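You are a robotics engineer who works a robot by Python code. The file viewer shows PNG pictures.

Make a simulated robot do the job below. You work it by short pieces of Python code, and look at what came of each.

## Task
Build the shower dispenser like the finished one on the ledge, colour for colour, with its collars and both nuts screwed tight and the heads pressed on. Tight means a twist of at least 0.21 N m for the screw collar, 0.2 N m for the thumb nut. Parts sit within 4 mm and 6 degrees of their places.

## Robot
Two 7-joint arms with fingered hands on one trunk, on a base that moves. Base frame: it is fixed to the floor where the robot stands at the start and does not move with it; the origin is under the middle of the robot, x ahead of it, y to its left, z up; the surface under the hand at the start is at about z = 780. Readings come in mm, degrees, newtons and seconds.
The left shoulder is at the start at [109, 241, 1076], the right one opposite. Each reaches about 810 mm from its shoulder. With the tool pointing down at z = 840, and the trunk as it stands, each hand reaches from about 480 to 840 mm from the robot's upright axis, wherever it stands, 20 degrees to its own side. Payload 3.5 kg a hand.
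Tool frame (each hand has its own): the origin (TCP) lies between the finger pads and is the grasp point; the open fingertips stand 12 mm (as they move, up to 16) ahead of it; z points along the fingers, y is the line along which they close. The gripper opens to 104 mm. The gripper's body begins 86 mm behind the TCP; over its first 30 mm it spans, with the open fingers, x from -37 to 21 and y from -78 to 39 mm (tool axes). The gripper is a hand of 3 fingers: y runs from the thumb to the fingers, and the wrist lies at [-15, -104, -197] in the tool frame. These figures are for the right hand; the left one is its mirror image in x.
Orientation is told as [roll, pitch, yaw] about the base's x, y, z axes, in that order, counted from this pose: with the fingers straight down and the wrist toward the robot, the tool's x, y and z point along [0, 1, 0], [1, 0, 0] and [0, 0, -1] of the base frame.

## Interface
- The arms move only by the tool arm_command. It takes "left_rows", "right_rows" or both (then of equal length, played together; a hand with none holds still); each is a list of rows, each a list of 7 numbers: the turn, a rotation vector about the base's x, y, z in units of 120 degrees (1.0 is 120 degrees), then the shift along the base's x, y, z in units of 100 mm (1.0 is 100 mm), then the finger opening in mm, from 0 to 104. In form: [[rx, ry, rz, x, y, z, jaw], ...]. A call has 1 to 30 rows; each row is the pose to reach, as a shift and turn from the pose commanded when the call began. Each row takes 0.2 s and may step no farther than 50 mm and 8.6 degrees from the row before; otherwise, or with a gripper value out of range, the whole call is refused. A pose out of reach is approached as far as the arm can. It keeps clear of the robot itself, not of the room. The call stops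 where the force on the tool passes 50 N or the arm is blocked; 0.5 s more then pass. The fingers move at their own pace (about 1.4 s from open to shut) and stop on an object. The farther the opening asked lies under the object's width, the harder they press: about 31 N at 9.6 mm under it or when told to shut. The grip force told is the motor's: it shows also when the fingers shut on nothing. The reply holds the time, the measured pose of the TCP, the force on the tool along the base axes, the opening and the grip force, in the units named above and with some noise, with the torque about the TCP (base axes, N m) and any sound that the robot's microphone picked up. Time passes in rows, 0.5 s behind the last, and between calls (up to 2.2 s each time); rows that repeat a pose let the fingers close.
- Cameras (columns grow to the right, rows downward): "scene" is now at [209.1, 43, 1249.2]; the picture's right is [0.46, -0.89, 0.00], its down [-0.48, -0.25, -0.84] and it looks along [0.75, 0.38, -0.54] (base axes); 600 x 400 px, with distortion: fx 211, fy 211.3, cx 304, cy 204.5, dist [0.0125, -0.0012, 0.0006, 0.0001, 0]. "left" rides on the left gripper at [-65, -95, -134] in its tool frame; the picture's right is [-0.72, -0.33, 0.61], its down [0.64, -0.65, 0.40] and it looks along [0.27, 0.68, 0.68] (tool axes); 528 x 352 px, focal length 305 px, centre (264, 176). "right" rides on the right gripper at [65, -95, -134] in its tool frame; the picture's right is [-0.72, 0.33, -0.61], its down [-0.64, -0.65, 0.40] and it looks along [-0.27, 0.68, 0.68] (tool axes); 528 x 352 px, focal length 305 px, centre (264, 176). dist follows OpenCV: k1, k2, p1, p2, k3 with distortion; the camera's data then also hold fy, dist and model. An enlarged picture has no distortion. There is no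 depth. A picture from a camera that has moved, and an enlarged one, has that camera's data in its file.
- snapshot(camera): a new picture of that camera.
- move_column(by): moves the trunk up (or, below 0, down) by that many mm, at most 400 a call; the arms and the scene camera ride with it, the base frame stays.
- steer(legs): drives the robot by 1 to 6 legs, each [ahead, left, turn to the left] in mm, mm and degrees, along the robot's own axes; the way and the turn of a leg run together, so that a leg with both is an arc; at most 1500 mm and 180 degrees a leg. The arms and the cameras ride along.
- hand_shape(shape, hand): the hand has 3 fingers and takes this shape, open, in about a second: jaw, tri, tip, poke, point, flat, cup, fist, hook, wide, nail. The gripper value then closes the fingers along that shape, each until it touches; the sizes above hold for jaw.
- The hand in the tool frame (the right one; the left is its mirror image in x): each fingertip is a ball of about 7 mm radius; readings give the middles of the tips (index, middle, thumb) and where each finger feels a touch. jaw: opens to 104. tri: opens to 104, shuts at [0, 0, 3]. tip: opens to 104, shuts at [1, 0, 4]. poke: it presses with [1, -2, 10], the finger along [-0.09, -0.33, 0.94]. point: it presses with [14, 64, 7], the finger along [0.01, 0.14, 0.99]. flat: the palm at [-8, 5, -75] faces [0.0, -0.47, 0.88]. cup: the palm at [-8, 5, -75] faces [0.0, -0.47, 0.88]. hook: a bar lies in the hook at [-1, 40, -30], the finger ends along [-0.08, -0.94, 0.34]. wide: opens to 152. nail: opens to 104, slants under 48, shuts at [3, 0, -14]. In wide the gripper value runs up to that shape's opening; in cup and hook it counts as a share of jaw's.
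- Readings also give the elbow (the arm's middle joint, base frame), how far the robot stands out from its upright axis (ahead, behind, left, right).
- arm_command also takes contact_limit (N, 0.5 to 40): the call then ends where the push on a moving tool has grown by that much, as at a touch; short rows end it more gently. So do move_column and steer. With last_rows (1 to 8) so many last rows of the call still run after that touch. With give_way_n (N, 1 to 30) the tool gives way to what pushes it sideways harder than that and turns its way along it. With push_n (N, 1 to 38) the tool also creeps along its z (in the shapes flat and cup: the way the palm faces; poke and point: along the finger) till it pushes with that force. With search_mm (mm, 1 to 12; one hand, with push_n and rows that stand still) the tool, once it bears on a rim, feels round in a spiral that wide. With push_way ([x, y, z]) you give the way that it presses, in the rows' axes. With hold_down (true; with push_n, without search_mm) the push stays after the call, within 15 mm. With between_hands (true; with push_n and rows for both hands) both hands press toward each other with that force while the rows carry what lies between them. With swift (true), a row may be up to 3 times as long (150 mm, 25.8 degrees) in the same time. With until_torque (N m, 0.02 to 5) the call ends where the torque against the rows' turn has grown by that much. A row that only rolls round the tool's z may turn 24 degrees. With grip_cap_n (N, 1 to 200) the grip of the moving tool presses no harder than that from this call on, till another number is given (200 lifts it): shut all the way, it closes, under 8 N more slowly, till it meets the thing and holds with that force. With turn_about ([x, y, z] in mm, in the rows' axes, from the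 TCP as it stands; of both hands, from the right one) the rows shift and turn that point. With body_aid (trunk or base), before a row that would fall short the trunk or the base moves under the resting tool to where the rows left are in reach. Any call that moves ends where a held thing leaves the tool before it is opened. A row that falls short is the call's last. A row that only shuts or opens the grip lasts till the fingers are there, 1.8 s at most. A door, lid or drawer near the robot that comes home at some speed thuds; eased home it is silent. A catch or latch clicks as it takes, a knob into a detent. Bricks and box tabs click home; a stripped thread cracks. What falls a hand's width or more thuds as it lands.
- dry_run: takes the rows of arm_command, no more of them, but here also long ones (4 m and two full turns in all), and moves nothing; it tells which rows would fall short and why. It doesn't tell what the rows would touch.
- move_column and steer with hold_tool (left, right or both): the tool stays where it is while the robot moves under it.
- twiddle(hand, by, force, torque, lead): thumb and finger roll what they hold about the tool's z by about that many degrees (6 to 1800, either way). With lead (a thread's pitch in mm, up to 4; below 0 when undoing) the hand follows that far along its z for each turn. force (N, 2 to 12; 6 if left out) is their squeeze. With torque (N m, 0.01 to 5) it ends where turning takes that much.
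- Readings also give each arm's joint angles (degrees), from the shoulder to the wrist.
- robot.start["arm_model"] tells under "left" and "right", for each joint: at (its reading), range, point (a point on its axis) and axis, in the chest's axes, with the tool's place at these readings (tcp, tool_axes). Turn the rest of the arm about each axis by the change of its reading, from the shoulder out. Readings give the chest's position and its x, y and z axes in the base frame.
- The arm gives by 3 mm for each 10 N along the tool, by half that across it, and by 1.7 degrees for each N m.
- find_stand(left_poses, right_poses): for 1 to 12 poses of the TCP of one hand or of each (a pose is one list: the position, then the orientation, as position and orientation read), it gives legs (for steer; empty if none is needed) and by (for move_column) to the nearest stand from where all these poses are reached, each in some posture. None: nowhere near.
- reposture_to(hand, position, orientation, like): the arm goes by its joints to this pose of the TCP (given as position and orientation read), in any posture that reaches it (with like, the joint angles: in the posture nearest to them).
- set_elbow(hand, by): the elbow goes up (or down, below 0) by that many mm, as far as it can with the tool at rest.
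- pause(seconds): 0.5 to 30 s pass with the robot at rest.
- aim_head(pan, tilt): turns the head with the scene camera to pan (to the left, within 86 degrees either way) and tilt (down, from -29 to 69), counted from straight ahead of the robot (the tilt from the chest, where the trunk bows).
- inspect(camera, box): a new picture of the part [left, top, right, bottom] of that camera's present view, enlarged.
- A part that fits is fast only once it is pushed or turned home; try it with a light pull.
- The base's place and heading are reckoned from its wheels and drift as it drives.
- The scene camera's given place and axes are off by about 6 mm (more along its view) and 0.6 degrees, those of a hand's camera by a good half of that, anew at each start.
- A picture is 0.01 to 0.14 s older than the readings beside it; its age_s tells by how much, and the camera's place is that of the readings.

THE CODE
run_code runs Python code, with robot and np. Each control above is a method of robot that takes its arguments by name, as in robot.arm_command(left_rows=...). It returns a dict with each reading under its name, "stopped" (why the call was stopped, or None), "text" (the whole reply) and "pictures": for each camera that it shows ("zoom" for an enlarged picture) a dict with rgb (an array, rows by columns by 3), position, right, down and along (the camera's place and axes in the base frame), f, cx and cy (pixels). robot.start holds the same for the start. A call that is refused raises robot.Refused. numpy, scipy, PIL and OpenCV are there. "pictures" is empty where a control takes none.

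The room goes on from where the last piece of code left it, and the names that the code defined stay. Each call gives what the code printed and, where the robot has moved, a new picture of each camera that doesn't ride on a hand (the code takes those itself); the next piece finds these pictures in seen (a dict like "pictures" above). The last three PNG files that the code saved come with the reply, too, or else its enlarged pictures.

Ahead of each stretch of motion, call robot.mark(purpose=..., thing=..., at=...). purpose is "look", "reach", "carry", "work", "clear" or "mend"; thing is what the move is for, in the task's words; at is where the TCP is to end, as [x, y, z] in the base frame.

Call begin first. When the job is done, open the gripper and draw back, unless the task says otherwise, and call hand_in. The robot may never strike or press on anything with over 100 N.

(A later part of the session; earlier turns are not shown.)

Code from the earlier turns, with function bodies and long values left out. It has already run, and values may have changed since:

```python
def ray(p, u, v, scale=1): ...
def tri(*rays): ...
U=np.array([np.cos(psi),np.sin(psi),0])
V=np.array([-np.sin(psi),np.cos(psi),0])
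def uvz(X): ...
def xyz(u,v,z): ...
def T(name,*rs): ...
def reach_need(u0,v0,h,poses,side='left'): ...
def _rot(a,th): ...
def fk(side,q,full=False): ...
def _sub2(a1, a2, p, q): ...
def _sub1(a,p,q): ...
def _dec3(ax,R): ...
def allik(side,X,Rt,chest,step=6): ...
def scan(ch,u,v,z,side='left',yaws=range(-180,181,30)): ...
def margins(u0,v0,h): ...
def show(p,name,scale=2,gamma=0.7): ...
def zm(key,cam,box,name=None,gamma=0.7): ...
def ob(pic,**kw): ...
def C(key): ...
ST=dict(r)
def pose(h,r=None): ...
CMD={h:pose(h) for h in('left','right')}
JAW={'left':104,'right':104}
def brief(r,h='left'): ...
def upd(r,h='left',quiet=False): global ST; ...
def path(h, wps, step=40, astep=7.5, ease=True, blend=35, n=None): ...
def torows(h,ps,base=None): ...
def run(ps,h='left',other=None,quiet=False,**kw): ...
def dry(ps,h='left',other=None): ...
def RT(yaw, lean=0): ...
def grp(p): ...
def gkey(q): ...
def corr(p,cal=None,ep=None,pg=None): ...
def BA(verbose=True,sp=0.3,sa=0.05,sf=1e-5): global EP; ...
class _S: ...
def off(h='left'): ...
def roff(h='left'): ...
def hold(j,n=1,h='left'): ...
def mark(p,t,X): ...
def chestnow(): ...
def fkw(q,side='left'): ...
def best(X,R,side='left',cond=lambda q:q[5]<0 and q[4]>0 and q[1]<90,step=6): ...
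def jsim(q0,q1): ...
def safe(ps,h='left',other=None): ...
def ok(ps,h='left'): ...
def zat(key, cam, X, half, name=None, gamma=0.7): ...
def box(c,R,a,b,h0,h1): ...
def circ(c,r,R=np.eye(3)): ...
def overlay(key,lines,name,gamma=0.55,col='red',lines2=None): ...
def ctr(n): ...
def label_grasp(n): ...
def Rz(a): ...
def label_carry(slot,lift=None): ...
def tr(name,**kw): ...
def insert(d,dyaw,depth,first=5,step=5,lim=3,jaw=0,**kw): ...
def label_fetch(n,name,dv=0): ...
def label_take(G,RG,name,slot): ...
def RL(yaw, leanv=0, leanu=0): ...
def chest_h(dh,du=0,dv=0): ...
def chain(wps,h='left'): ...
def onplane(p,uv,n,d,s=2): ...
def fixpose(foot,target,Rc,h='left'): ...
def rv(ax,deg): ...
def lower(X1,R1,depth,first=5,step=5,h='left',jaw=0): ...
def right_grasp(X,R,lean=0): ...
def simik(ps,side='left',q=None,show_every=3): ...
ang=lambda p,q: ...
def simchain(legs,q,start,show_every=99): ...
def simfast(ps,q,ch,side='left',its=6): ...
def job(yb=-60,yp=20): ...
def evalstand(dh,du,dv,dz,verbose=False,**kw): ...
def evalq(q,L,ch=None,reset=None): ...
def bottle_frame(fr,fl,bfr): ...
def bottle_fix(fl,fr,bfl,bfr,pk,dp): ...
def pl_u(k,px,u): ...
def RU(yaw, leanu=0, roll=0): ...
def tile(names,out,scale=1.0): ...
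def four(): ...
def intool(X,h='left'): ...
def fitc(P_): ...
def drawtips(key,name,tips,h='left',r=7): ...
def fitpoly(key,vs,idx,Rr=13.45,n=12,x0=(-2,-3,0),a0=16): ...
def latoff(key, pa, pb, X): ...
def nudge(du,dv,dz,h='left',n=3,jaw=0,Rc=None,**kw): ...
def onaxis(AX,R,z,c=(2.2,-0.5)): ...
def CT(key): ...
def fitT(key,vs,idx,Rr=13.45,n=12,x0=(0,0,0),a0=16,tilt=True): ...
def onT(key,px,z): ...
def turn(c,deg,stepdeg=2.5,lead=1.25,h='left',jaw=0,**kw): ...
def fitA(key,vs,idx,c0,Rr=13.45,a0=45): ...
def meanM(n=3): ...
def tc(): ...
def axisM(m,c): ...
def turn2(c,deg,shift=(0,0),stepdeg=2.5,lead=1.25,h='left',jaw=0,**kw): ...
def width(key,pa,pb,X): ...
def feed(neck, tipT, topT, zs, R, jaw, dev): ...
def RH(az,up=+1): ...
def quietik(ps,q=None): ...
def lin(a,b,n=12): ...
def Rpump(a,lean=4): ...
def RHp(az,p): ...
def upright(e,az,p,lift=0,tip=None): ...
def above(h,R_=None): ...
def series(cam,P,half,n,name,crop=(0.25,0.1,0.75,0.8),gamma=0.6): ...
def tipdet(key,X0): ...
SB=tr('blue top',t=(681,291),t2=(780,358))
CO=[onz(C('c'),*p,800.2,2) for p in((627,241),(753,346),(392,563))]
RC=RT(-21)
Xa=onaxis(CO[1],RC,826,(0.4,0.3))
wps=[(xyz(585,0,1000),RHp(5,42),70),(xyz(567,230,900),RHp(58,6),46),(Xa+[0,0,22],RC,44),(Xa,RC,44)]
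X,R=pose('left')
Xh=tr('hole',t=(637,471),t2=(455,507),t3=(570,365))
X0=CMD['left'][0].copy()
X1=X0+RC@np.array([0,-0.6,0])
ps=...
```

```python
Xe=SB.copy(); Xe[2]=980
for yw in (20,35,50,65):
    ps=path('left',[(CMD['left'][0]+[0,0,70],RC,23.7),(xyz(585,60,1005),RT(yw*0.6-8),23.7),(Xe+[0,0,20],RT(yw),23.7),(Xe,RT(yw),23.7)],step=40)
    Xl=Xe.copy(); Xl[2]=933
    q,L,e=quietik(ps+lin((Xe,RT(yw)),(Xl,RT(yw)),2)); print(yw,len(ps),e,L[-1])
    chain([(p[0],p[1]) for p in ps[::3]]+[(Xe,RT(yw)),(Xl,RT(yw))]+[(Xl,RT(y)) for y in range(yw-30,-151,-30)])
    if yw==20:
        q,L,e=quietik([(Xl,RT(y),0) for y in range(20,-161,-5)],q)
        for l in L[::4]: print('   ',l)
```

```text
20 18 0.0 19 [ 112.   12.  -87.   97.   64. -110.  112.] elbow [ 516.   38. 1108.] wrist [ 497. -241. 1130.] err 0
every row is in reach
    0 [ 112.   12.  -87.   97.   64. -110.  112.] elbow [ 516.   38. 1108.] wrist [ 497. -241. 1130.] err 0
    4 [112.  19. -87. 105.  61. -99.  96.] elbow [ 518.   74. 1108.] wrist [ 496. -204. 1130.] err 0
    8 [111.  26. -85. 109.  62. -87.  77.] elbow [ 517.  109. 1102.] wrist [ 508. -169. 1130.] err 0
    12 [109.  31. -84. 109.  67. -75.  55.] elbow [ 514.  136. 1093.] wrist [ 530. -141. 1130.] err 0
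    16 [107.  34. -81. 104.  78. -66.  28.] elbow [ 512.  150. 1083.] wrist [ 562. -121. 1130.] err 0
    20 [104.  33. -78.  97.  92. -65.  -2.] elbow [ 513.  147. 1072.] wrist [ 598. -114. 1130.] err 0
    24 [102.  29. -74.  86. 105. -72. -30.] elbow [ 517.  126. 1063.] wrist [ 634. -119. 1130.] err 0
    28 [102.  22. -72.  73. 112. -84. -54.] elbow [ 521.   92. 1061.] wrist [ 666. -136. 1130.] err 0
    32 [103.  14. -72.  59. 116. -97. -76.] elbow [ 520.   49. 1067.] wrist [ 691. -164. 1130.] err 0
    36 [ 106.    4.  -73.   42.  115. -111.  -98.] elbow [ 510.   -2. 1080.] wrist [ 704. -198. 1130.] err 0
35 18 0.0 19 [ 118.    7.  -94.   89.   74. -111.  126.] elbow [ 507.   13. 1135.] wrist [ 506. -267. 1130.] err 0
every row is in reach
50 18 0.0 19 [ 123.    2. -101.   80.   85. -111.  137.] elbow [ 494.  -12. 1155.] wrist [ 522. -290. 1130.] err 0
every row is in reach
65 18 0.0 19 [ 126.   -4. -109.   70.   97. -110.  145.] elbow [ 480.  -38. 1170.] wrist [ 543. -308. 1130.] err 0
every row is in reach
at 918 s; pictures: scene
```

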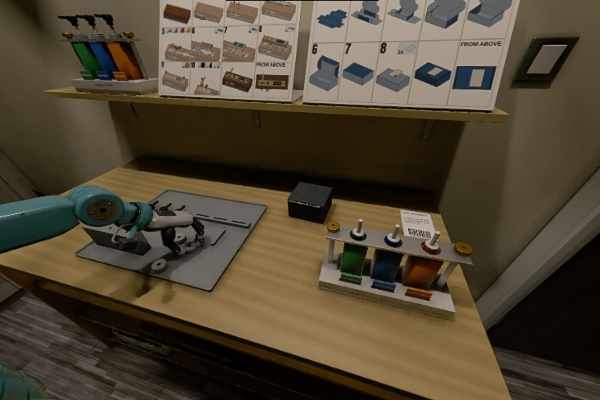

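```python
RS=RT(20); JC=23.7
cT=onT('t3',(540,370),-0.8); print(cT)
r=run(hold(JC,3),grip_cap_n=9); print(ST['left_fingertips'])
Xe=onaxis(SB,RS,978,(0.6,0.3))
mark('carry','screw collar',onaxis(SB,RS,936,(0.6,0.3)))
X0=CMD['left'][0].copy()
ps=path('left',[(X0+[0,0,60],RC,JC),(xyz(585,60,1005),RT(4),JC),(Xe+[0,0,22],RS,JC),(Xe,RS,JC)],step=38,blend=30); print(len(ps))
r=run(safe(ps)); print(ST['left_fingertips'])
P=SB+[0,0,8]
zat('t','scene',P,35,'z1.png',0.55); zat('t2','right',P,35,'z2.png',0.55); zat('t3','left',P+[0,0,8],35,'z3.png',0.55)
```

```text
[ 0.89 -1.74 -0.8 ]
t 921.2 left uvz [561.8 274.8 799.8] rpy [-0.2, 0.0, -4.9] F [-0.5  0.9  0.2] M [ 0.02 -0.07  0.  ] gap 26.7 grip 6.4 stop: None
    left_mean force: [0.12, -0.28, 0.28]
    left_touch: [[-6.3, 14.1, 3.5], [6.9, 16.6, 3.9], [-1.4, -14.9, 3.9]]
    right_mean force: [0.23, -0.09, -0.15]
    left joints allow a turn about the tool's z of: [170.0, -160.0]
[[-7.7, 18.8, 3.7], [9.0, 20.7, 3.2], [-0.8, -20.9, 3.3]]
19
t 925.7 left uvz [ 600.2 -221.9  978.7] rpy [-0.3, 0.0, 36.1] F [0.5 0.4 0.5] M [-0.   -0.01  0.01] gap 23.9 grip 3.3 stop: None
    left_touch: [[-6.4, 14.1, 3.6], [7.0, 16.0, 3.9], [-0.9, -15.2, 3.5]]
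    left joints allow a turn about the tool's z of: [180.0, -80.0]
[[-9.2, 19.4, 4.0], [9.1, 20.4, 3.7], [-0.3, -19.8, 2.8]]
at 927 s; pictures: scene, z1.png, z2.png, z3.png
```

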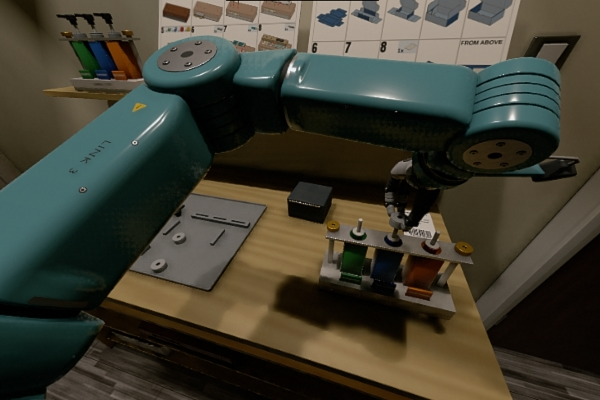

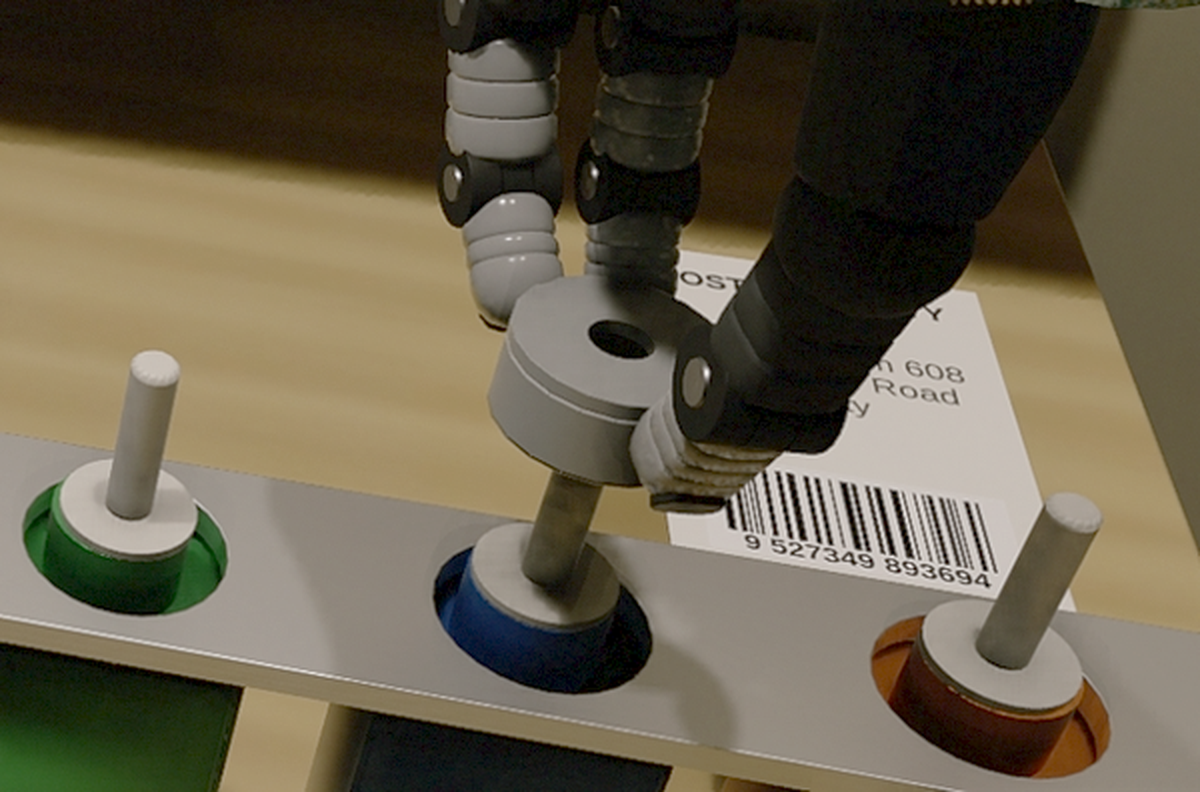

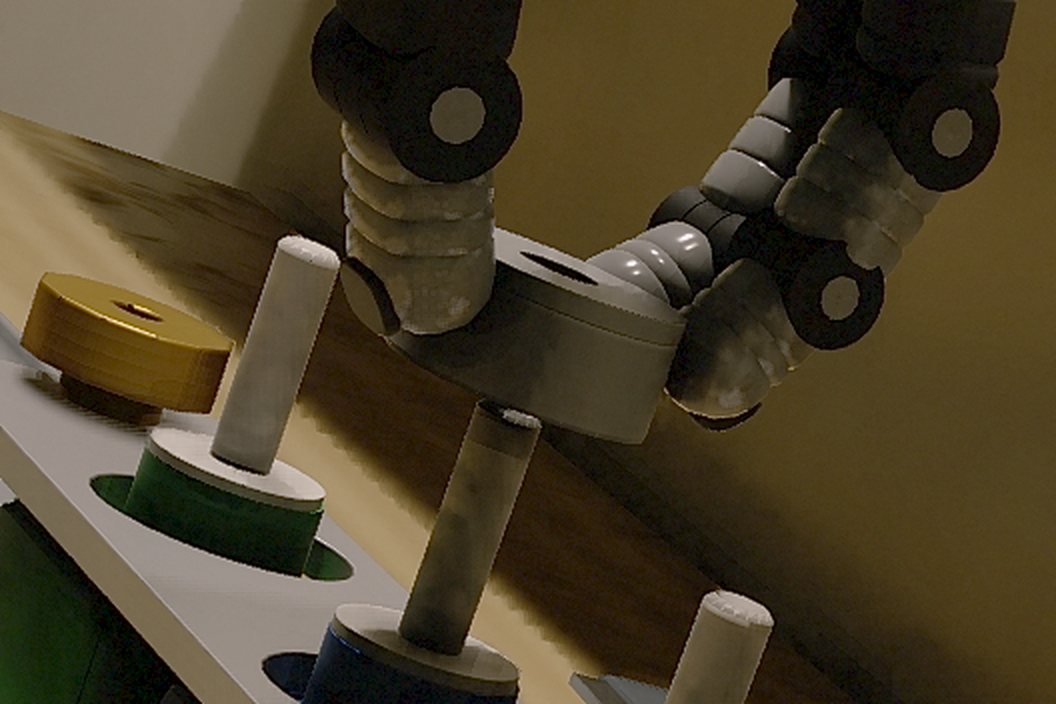

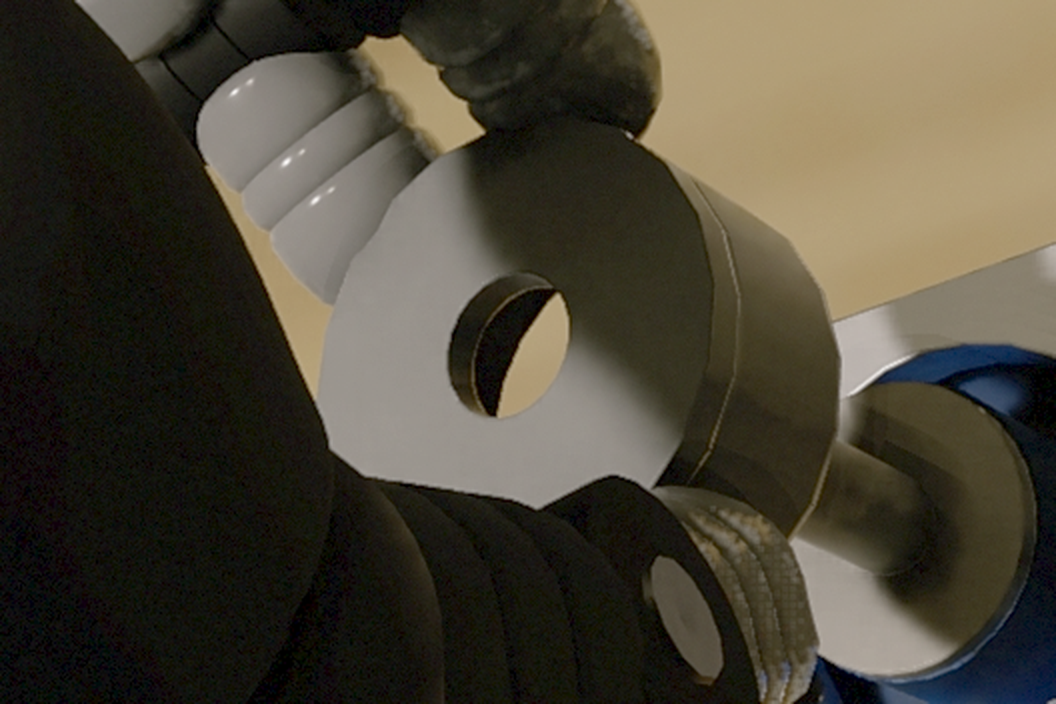

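```python
Xh=tr('hole',t=(621,340),t2=(559,267)); Xh3=tr('hole3',t=(621,340),t2=(559,267),t3=(508,345))
Fb=tr('stem base',t=(547,569),t2=(431,638)); 
X,R=pose('left'); print('tool',(R.T@(Xh-X)).round(1),onT('t3',(508,345),X[2]-Xh[2]).round(1))
print('stem top - hole',uvz(SB-Xh).round(1))
latoff('t2',(559,267),(510,413),SB); latoff('t',(621,340),(577,482),SB); latoff('t3',(508,345),(880,523),SB)
```

```text
hole [ 600.93 -219.13  978.2 ] [0.1, 0.1]
hole3 [ 600.7  -219.39  978.08] [0.3, 0.3, 0.5]
stem base [ 601.01 -219.82  928.56] [0.2, 0.2]
tool [2.3 1.7 0.5] [ 0.5 -1.1  0.5]
stem top - hole [ -0.1  -0.2 -19.2]
t2 target-part = -0.22 along [-0.91  0.42  0.  ]
t target-part = -0.64 along [0.25 0.97 0.  ]
t3 target-part = -0.05 along [-0.8   0.61  0.  ]
at 927 s; pictures: none, as the robot has not moved
```

```python
X0=CMD['left'][0].copy(); d=-0.1*U-0.4*V
r=run(safe([(X0+d+[0,0,dz],RS,JC) for dz in (-4,-9,-13,-16,-19,-22,-26)]),contact_limit=2); print(ST['left_fingertips'])
P=SB+[0,0,-10]
zat('t','scene',P,35,'z1.png',0.55); zat('t2','right',P,35,'z2.png',0.55); zat('t3','left',P,35,'z3.png',0.55)
```

```text
t 930.9 left uvz [ 601.2 -221.6  950.9] rpy [-0.4, 0.2, 36.0] F [ 0.3 -0.2 -0.6] M [0.   0.01 0.03] gap 26.7 grip 6.0 stop: None
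    left_touch: [[-5.4, 14.8, 2.7], [6.9, 16.1, 3.5], [0.1, -14.1, 2.6]]
    left joints allow a turn about the tool's z of: [190.0, -80.0]
[[-9.2, 18.8, 2.7], [9.1, 20.4, 3.7], [-0.3, -19.8, 2.8]]
at 933 s; pictures: scene, z1.png, z2.png, z3.png
```

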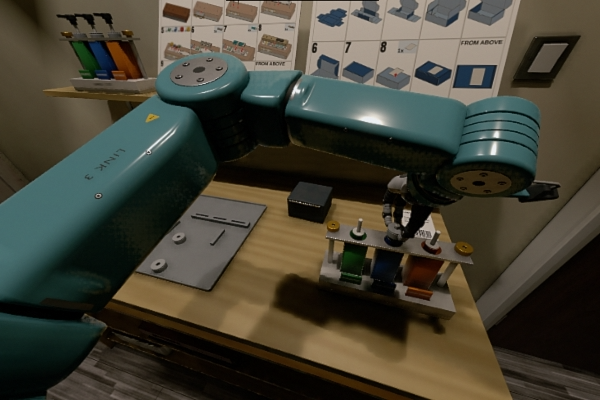

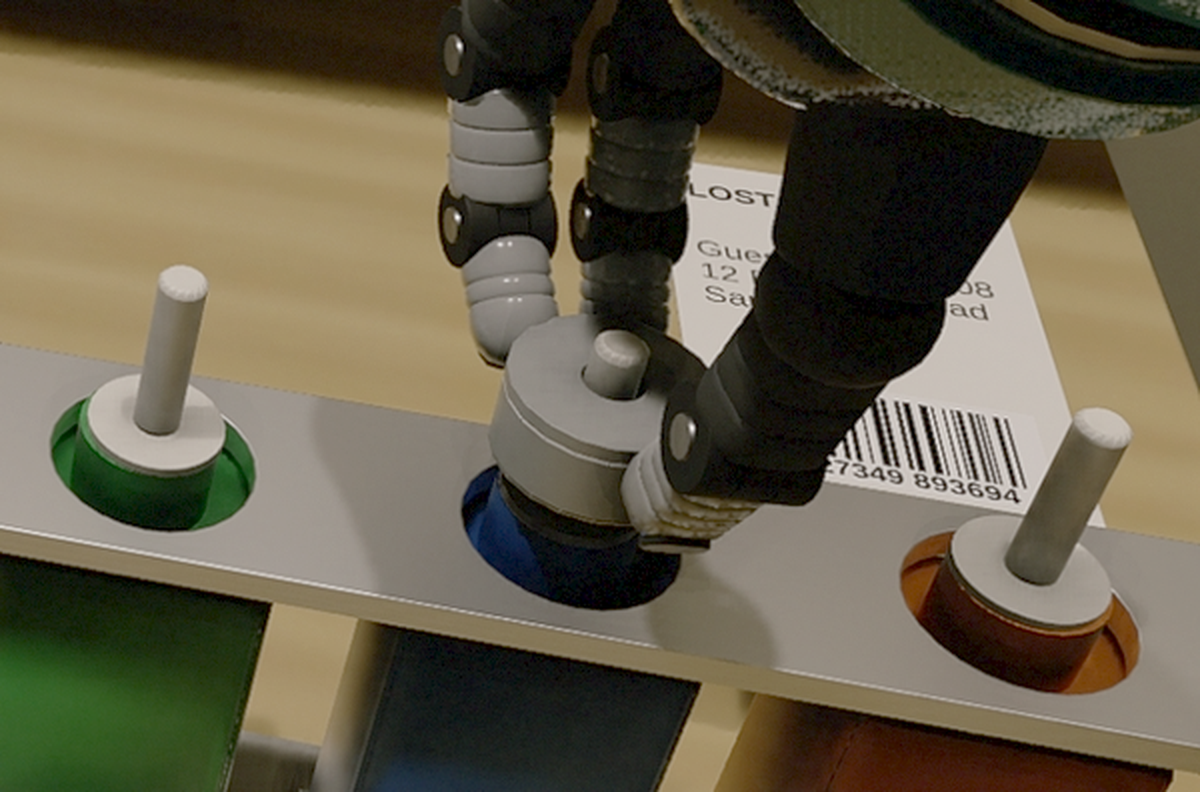

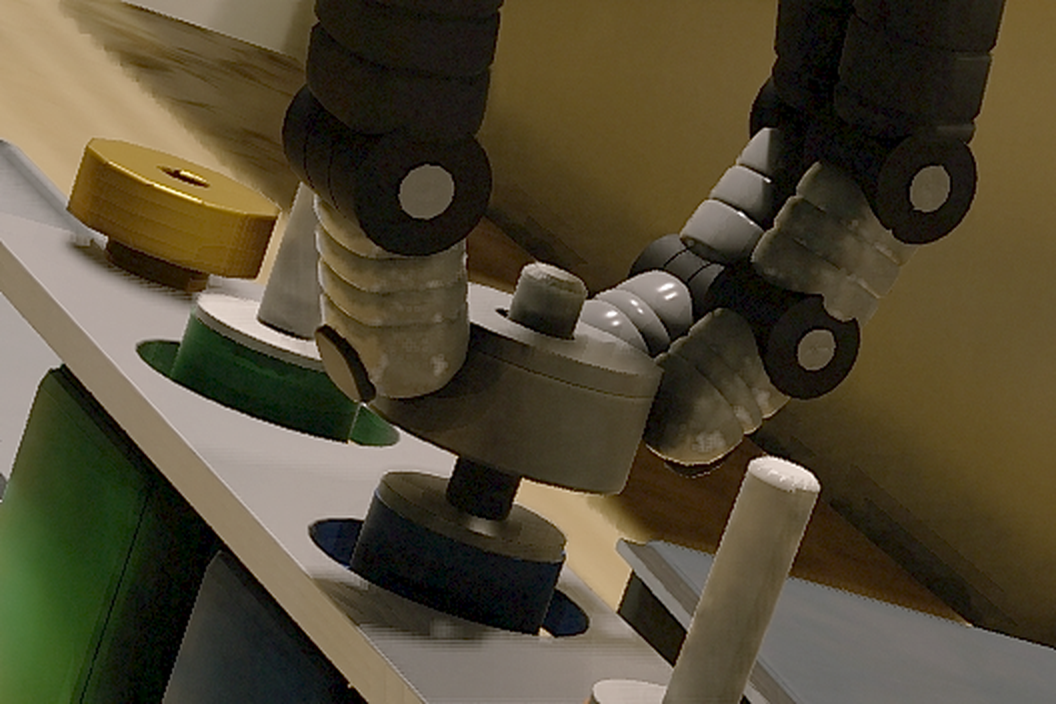

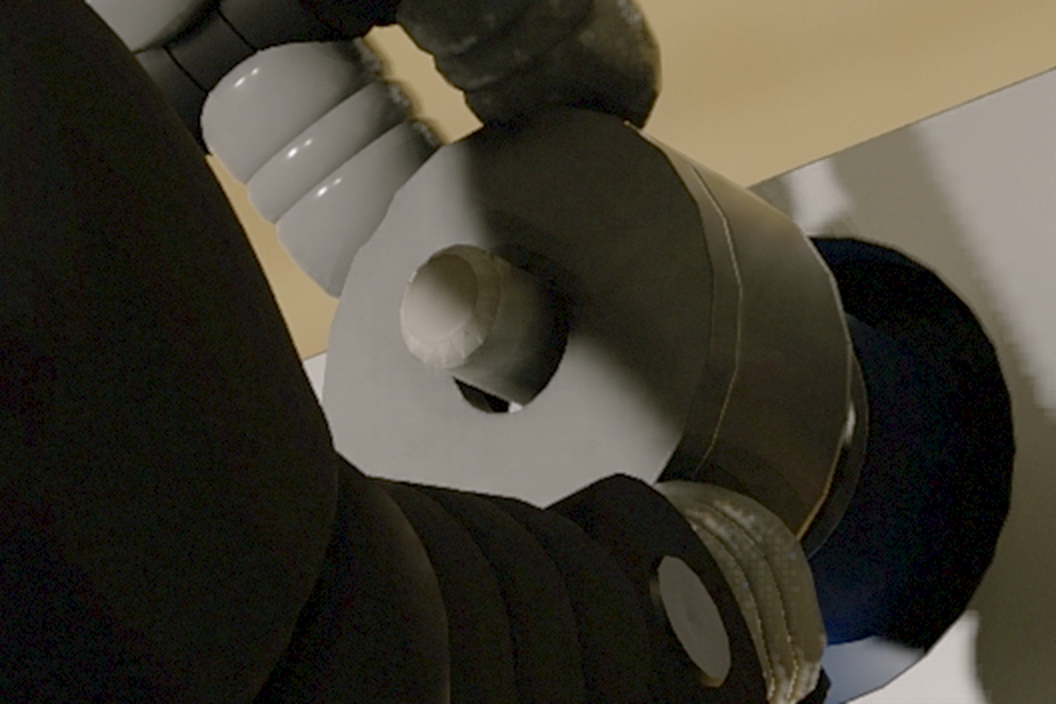

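```python
X0=CMD['left'][0].copy(); d=0.3*U-0.3*V
r=run(safe([(np.r_[(X0+d)[:2],z],RS,JC) for z in (948,945,942.5,940.5,938.5,936.5,935,933.5,932)]),contact_limit=2.2); print(ST['left_fingertips'])
P=SB+[0,0,-22]
zat('t','scene',P,35,'z1.png',0.55); zat('t2','right',P,35,'z2.png',0.55); zat('t3','left',P,35,'z3.png',0.55)
```

```text
t 936.2 left uvz [ 599.4 -221.2  941.7] rpy [-0.4, 0.1, 36.0] F [ 0.4 -0.8  1.6] M [ 0.02  0.01 -0.01] gap 25.2 grip 7.5 stop: stopped in row 6 (left hand): the force on the tool changed by as much as was asked; the commanded pose now lies on the row's line, as far along as the tool got
    left_touch: [[-7.4, 14.8, 3.3], [6.6, 16.1, 3.8], [-0.8, -14.4, 3.1]]
    left joints allow a turn about the tool's z of: [190.0, -80.0]
    stopped in row 6 (left hand): the force on the tool changed by as much as was asked; the commanded pose now lies on the row's line, as far along as the tool got
[[-8.9, 19.3, 3.6], [9.1, 20.4, 3.7], [-0.7, -19.9, 2.3]]
at 938 s; pictures: scene, z1.png, z2.png, z3.png
```

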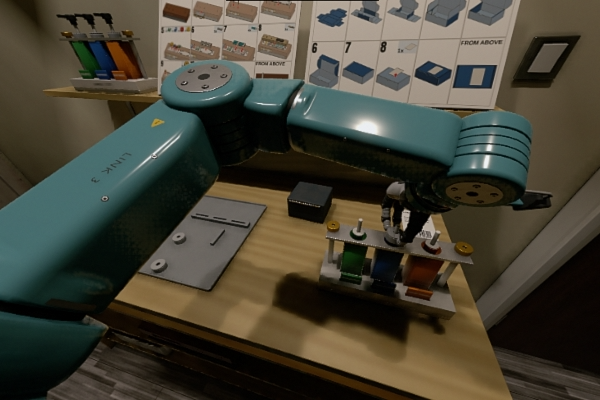

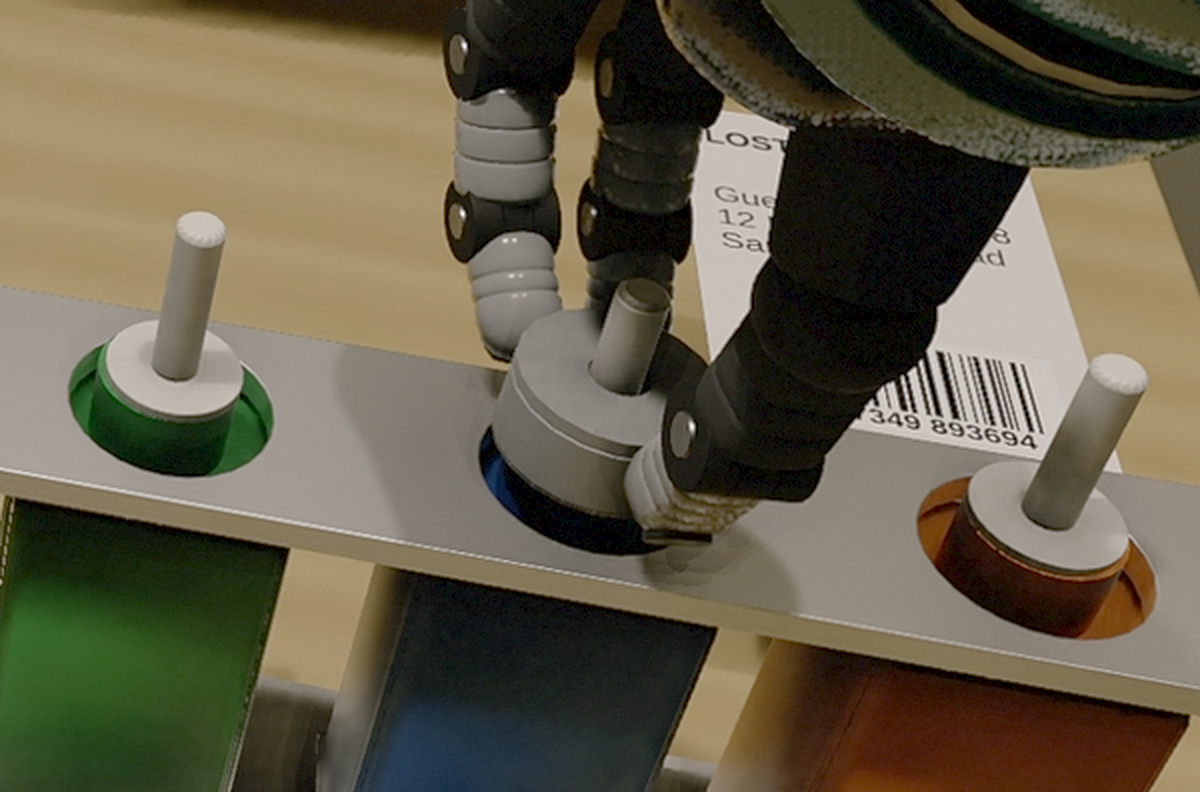

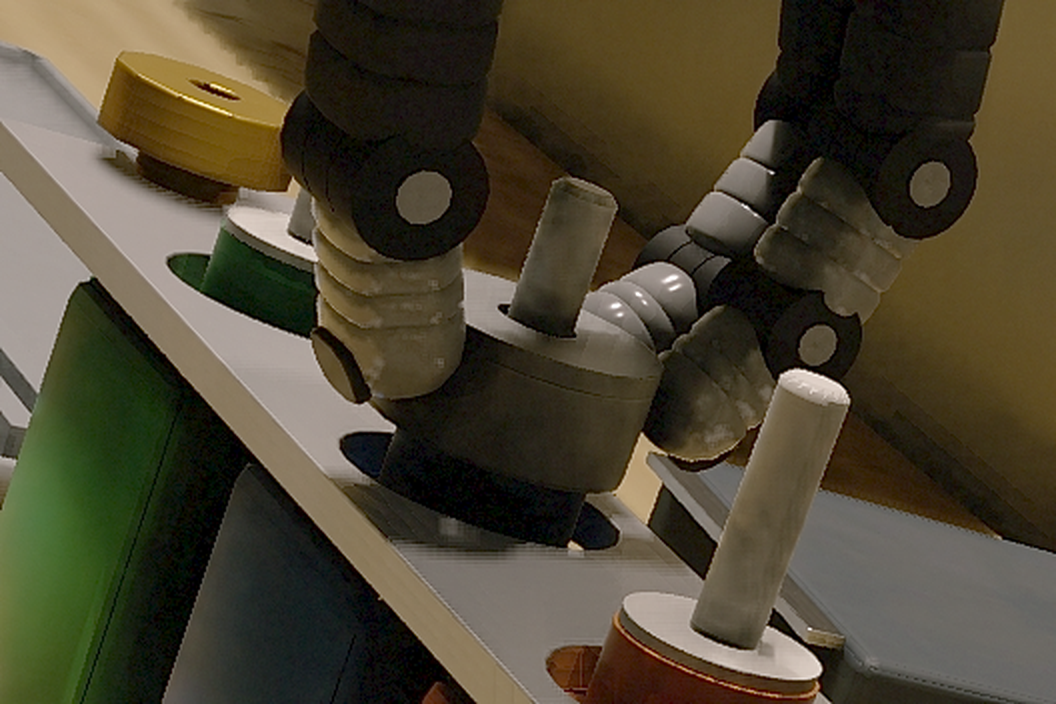

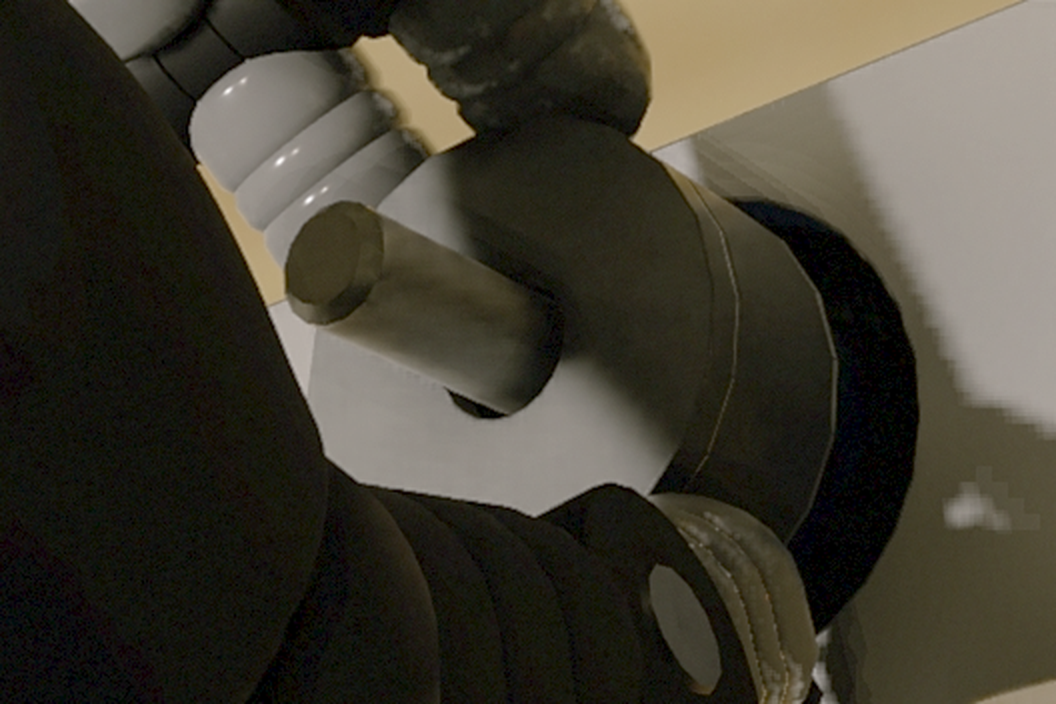

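```python
mark('work','screw collar',onaxis(SB,RS,932,(0.6,0.3)))
def yawnow():
    return ST['left_orientation'][2]-16.3
def stroke(deg,shift=(0,0),stepdeg=4.5,c=(0.5,0.),jaw=None,dz=0,**kw):
    # clockwise turn about the tool point c; shift in table u,v spread over the turn
    jaw=JC if jaw is None else jaw
    Xc,Rcm=CMD['left']; A_=Xc+Rcm@np.array([c[0],c[1],0.]); n=int(round(abs(deg)/stepdeg)); ps=[]; y0=np.degrees(np.arctan2(uvz(Rcm[:,1])[1],uvz(Rcm[:,1])[0]))
    for k in range(1,n+1):
        R_=RT(y0-deg*k/n); A2=A_+(shift[0]*U+shift[1]*V)*min(1,k/3)+[0,0,dz*k/n]
        ps.append((A2-R_@np.array([c[0],c[1],0.]),R_,jaw))
    return run(safe(ps),**kw)
r=stroke(45,(0.8,0.2),push_n=2.5,until_torque=0.12); print(ST['left_fingertips'])
zat('t','scene',P,35,'z1.png',0.55); zat('t2','right',P,35,'z2.png',0.55); zat('t3','left',P,35,'z3.png',0.55)
```

```text
t 940.4 left uvz [ 601.6 -222.1  936.6] rpy [0.2, -0.2, -9.0] F [-0.2  0.3  1.6] M [ 0.03 -0.01  0.03] gap 25.4 grip 5.0 stop: None
    left_touch: [[-5.7, 14.1, 4.4], [6.2, 16.1, 3.8], [-0.3, -14.7, 3.7]]
    left joints allow a turn about the tool's z of: [140.0, -130.0]
[[-8.9, 19.3, 3.6], [9.1, 20.4, 3.7], [-0.7, -19.9, 2.3]]
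at 942 s; pictures: scene, z1.png, z2.png, z3.png
```

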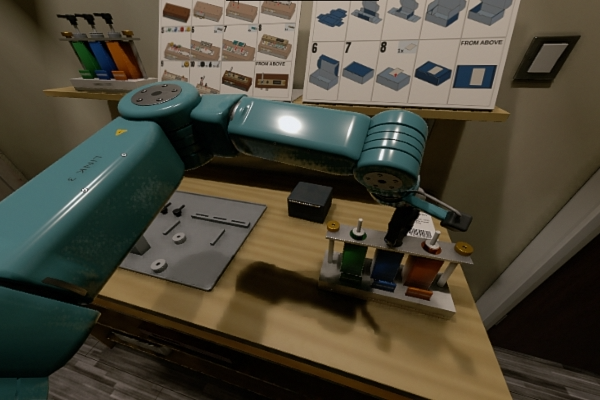

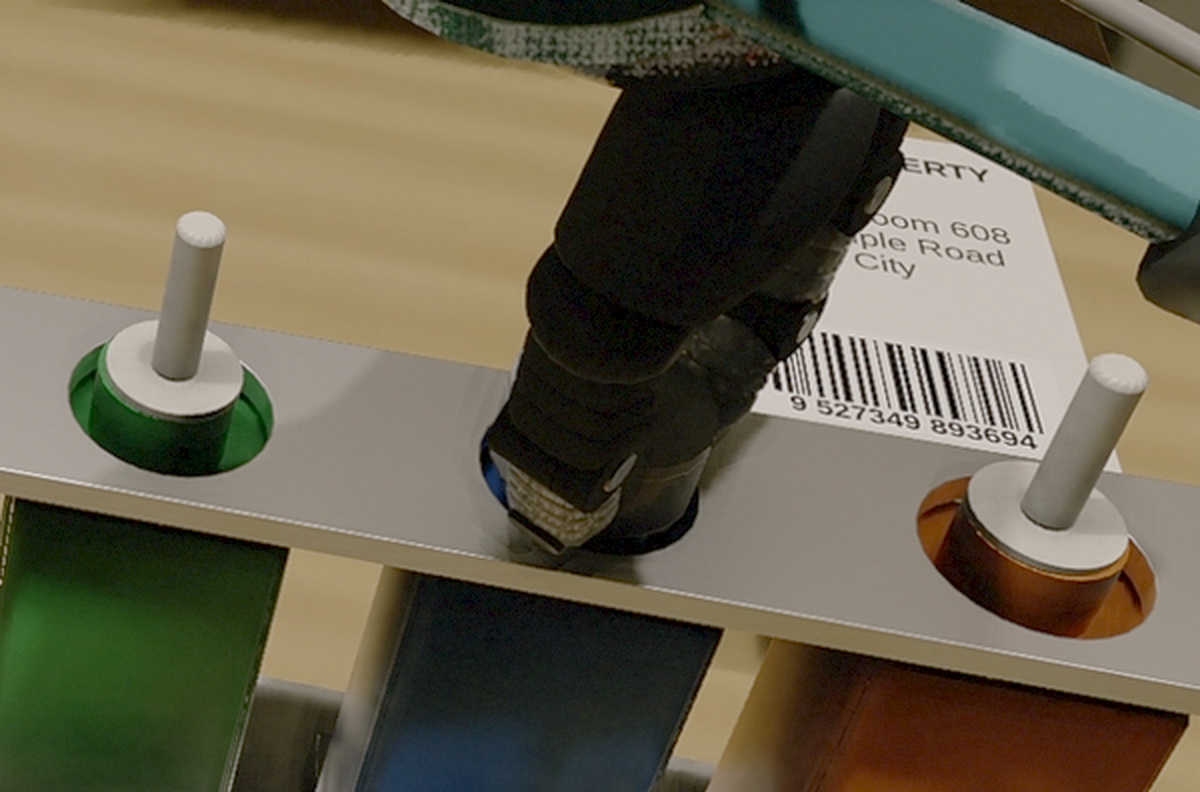

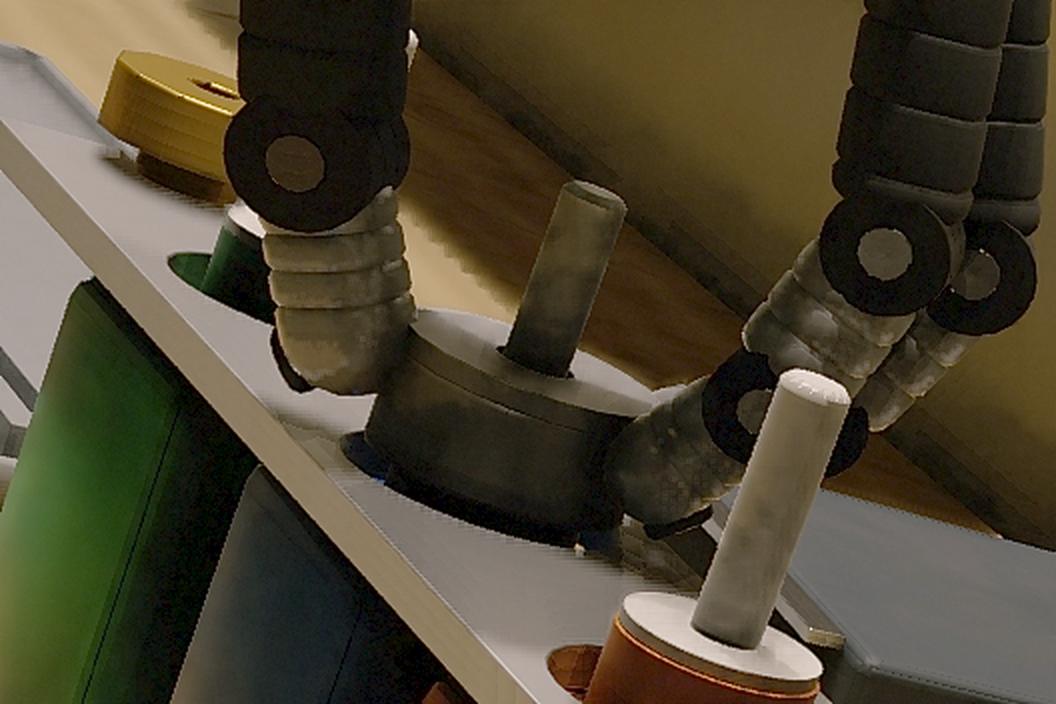

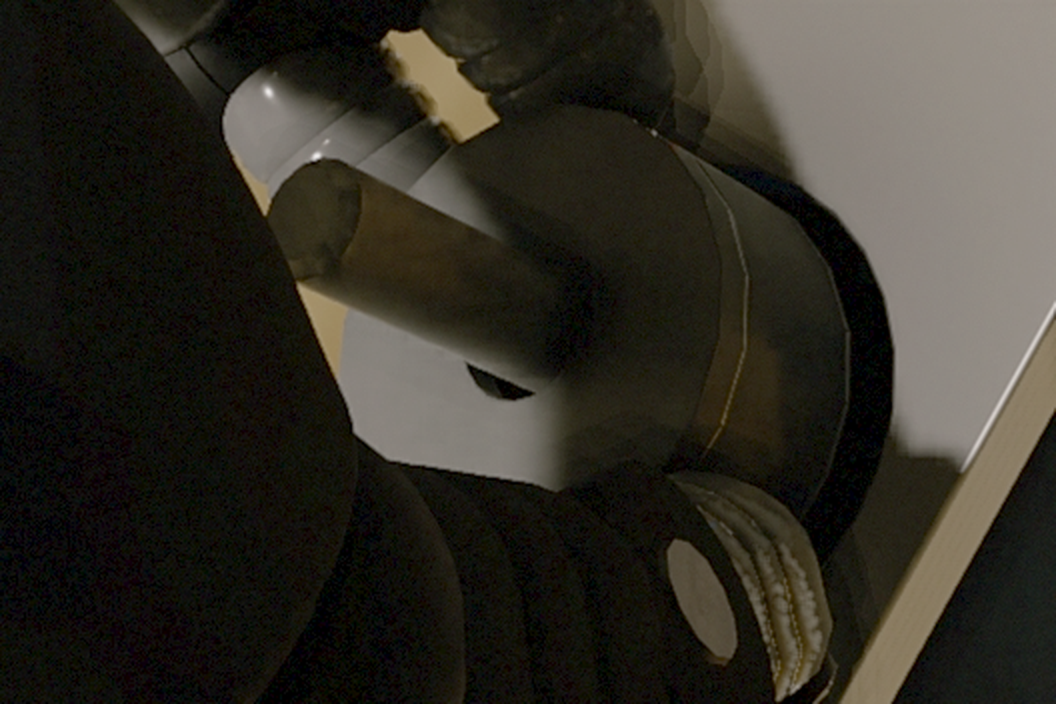

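```python
def zon(key,px,A):
    o,d=ray(C(key),*px,2); s=((A-o)[:2]@d[:2])/(d[:2]@d[:2]); return (o+d*s)[2]
print(zon('t2',(594,195),SB),zon('t2',(535,362),SB))
r=stroke(55,(0,0.5),stepdeg=5.5,push_n=2,until_torque=0.12)
if not r['stopped'] and np.hypot(*r['left_force'][:2])<3:
    r=stroke(55,(0,0),stepdeg=5.5,push_n=2,until_torque=0.12)
print(ST['left_fingertips'])
zat('t','scene',P,35,'z1.png',0.55); zat('t2','right',P,35,'z2.png',0.55); zat('t3','left',P,35,'z3.png',0.55)
```

```text
958.8698336130944 936.130211504666
t 946.6 left uvz [ 599.8 -219.9  934.5] rpy [0.0, -0.2, -63.8] F [0.4 0.8 1.3] M [0.   0.   0.02] gap 26.3 grip 5.7 stop: None
    left_touch: [[-6.9, 13.8, 4.0], [6.3, 16.0, 4.0], [-0.2, -14.3, 2.9]]
    left joints allow a turn about the tool's z of: [90.0, -190.0]
t 949.1 left uvz [ 599.  -221.2  935.2] rpy [0.2, 0.4, -119.2] F [0.1 0.5 2.5] M [0.   0.   0.06] gap 25.7 grip 7.1 stop: None
    left_touch: [[-5.7, 13.6, 3.0], [6.8, 16.3, 3.4], [0.2, -14.9, 3.2]]
    left joints allow a turn about the tool's z of: [30.0, -240.0]
[[-9.8, 18.7, 3.2], [9.1, 20.4, 3.7], [0.1, -20.2, 3.3]]
at 951 s; pictures: scene, z1.png, z2.png, z3.png
```

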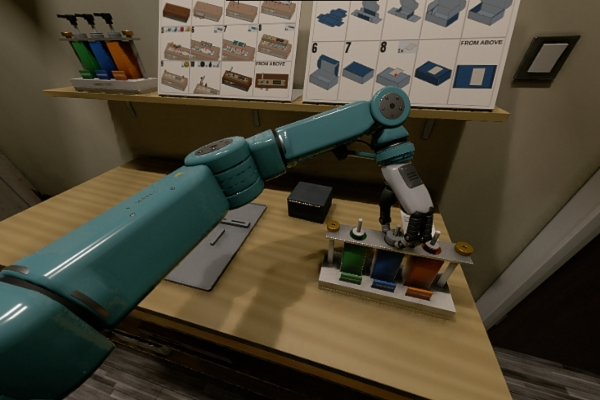

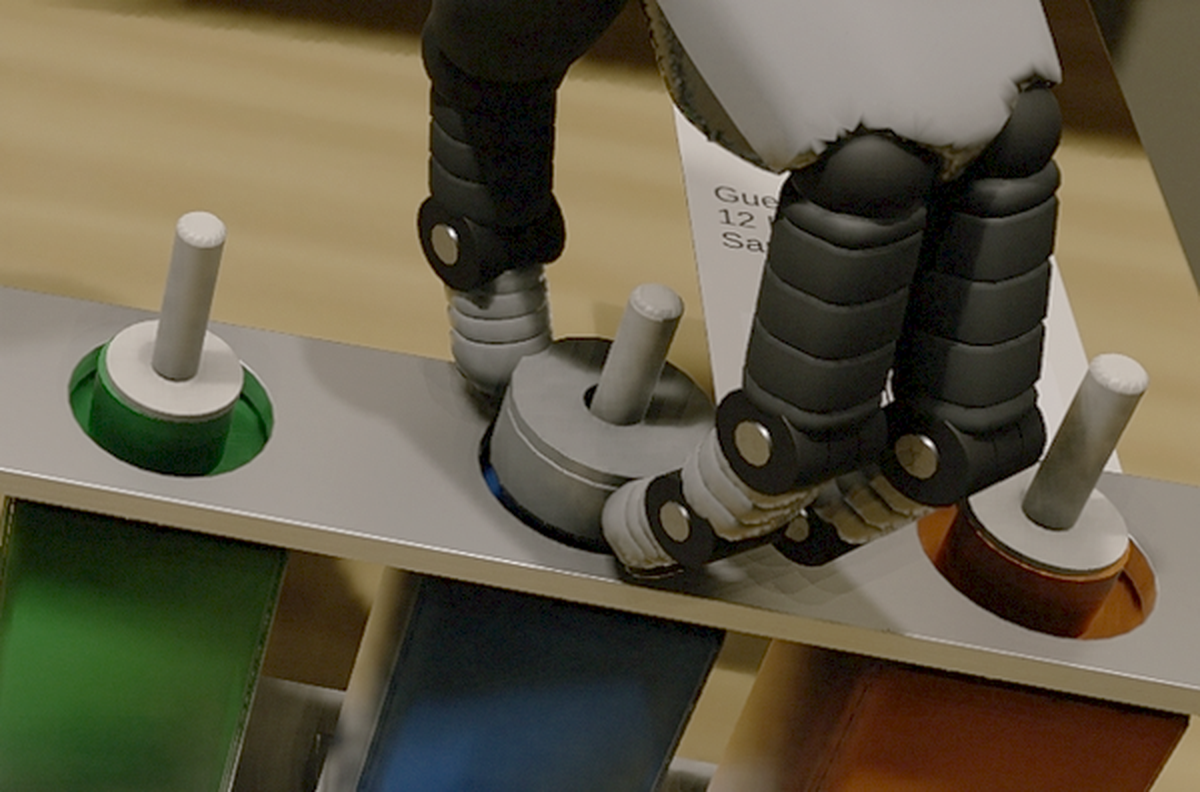

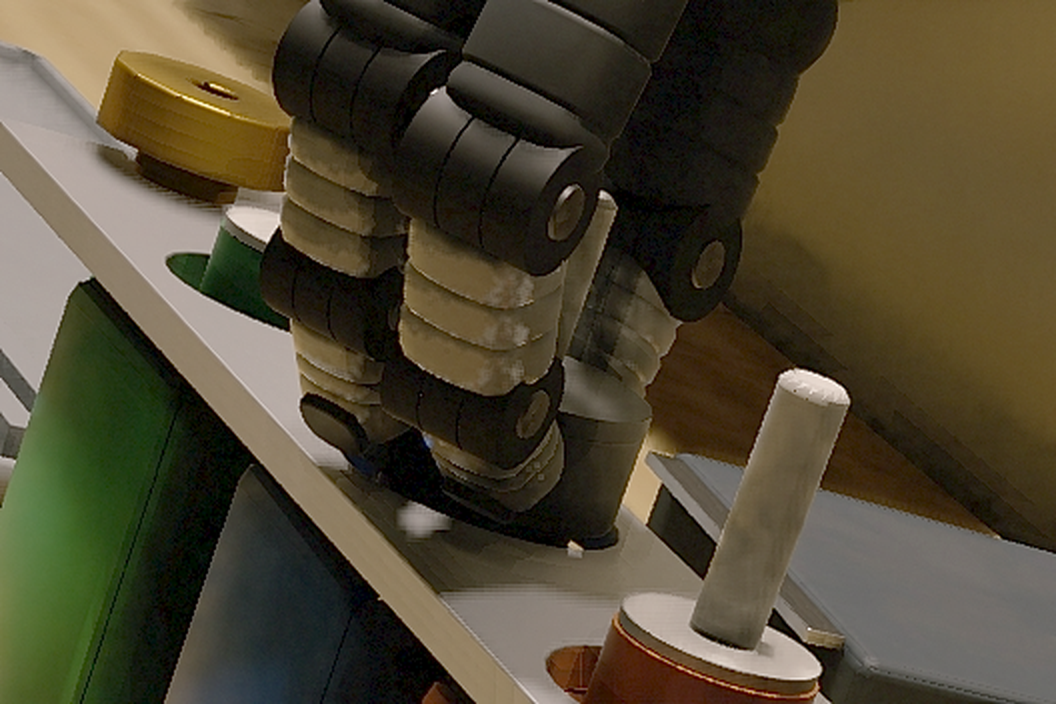

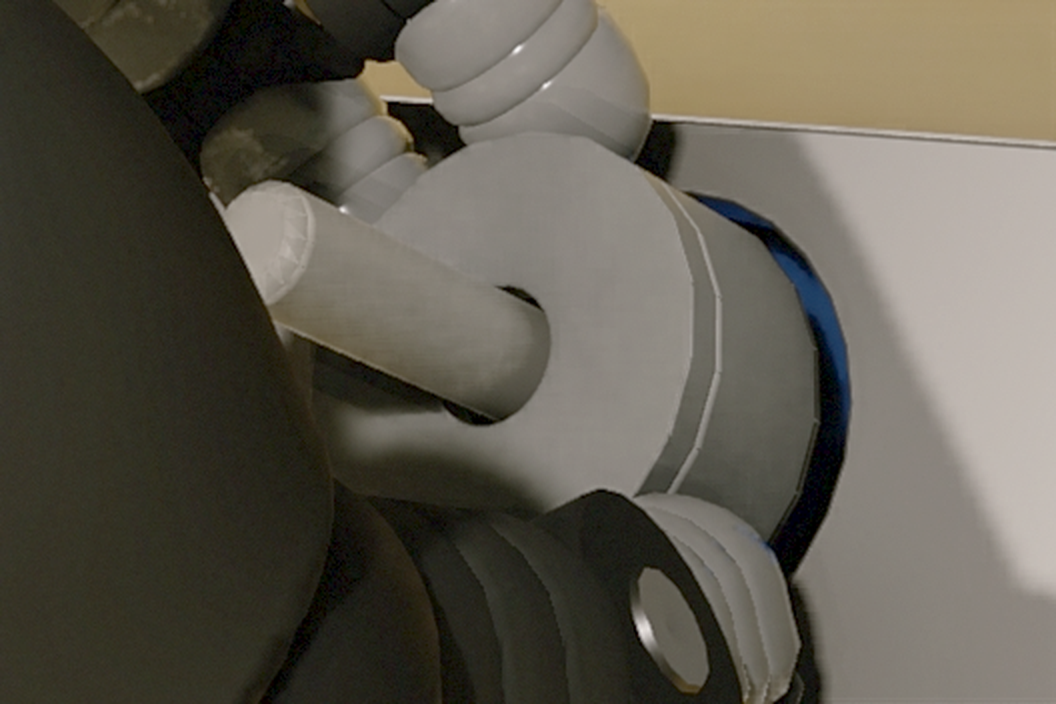

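```python
print('collar top',zon('t',(617,402),SB))
def rewind(A,yaw1,z,jopen=37,stepdeg=12,c=(0.5,0.),jclose=(31,27,23.7,23.7),cap=9):
    Xc,Rcm=CMD['left']; A0=Xc+Rcm@np.array([c[0],c[1],0.]); y0=np.degrees(np.arctan2(uvz(Rcm[:,1])[1],uvz(Rcm[:,1])[0]))
    if y0>100: y0-=360
    A1=np.r_[A[:2],z]; n=int(np.ceil(abs(yaw1-y0)/stepdeg))+1; w=np.ones(n); w[0]=0.45; w[-1]=0.45; ss=np.cumsum(w)/w.sum()
    ps=[(Xc,Rcm,jopen)]
    for s in ss:
        R_=RT(y0+(yaw1-y0)*s); ps.append((A0+(A1-A0)*s-R_@np.array([c[0],c[1],0.]),R_,jopen))
    ps+=[(ps[-1][0],ps[-1][1],j) for j in jclose]
    return ps
AXB=xyz(600.3,-221.2,934.5)
ps=rewind(AXB,30,934.5,stepdeg=8.3); print(len(ps))
r=run(safe(ps),grip_cap_n=9); print(ST['left_fingertips']); tc()
zat('t','scene',P,35,'z1.png',0.55); zat('t2','right',P,35,'z2.png',0.55); zat('t3','left',P,35,'z3.png',0.55)
```

```text
collar top 936.7999821272933
26
t 960.0 left uvz [ 602.1 -219.7  934.5] rpy [-0.2, 0.1, 46.2] F [-0.4  0.6 -0.2] M [ 0.02 -0.03  0.04] gap 27.0 grip 8.9 stop: None
    left_mean force: [-0.12, 0.14, -0.09]
    left_touch: [[-6.7, 14.9, 4.5], [6.8, 15.2, 4.2], [-0.5, -15.2, 2.7]]
    right_mean force: [-0.15, 0.17, 0.27]
    left joints allow a turn about the tool's z of: [200.0, -80.0]
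[[-8.9, 19.8, 4.5], [9.1, 20.4, 3.7], [0.4, -21.2, 3.2]]
touch centre [ 0.4  0.7 15.9]
at 962 s; pictures: scene, z1.png, z2.png, z3.png
```

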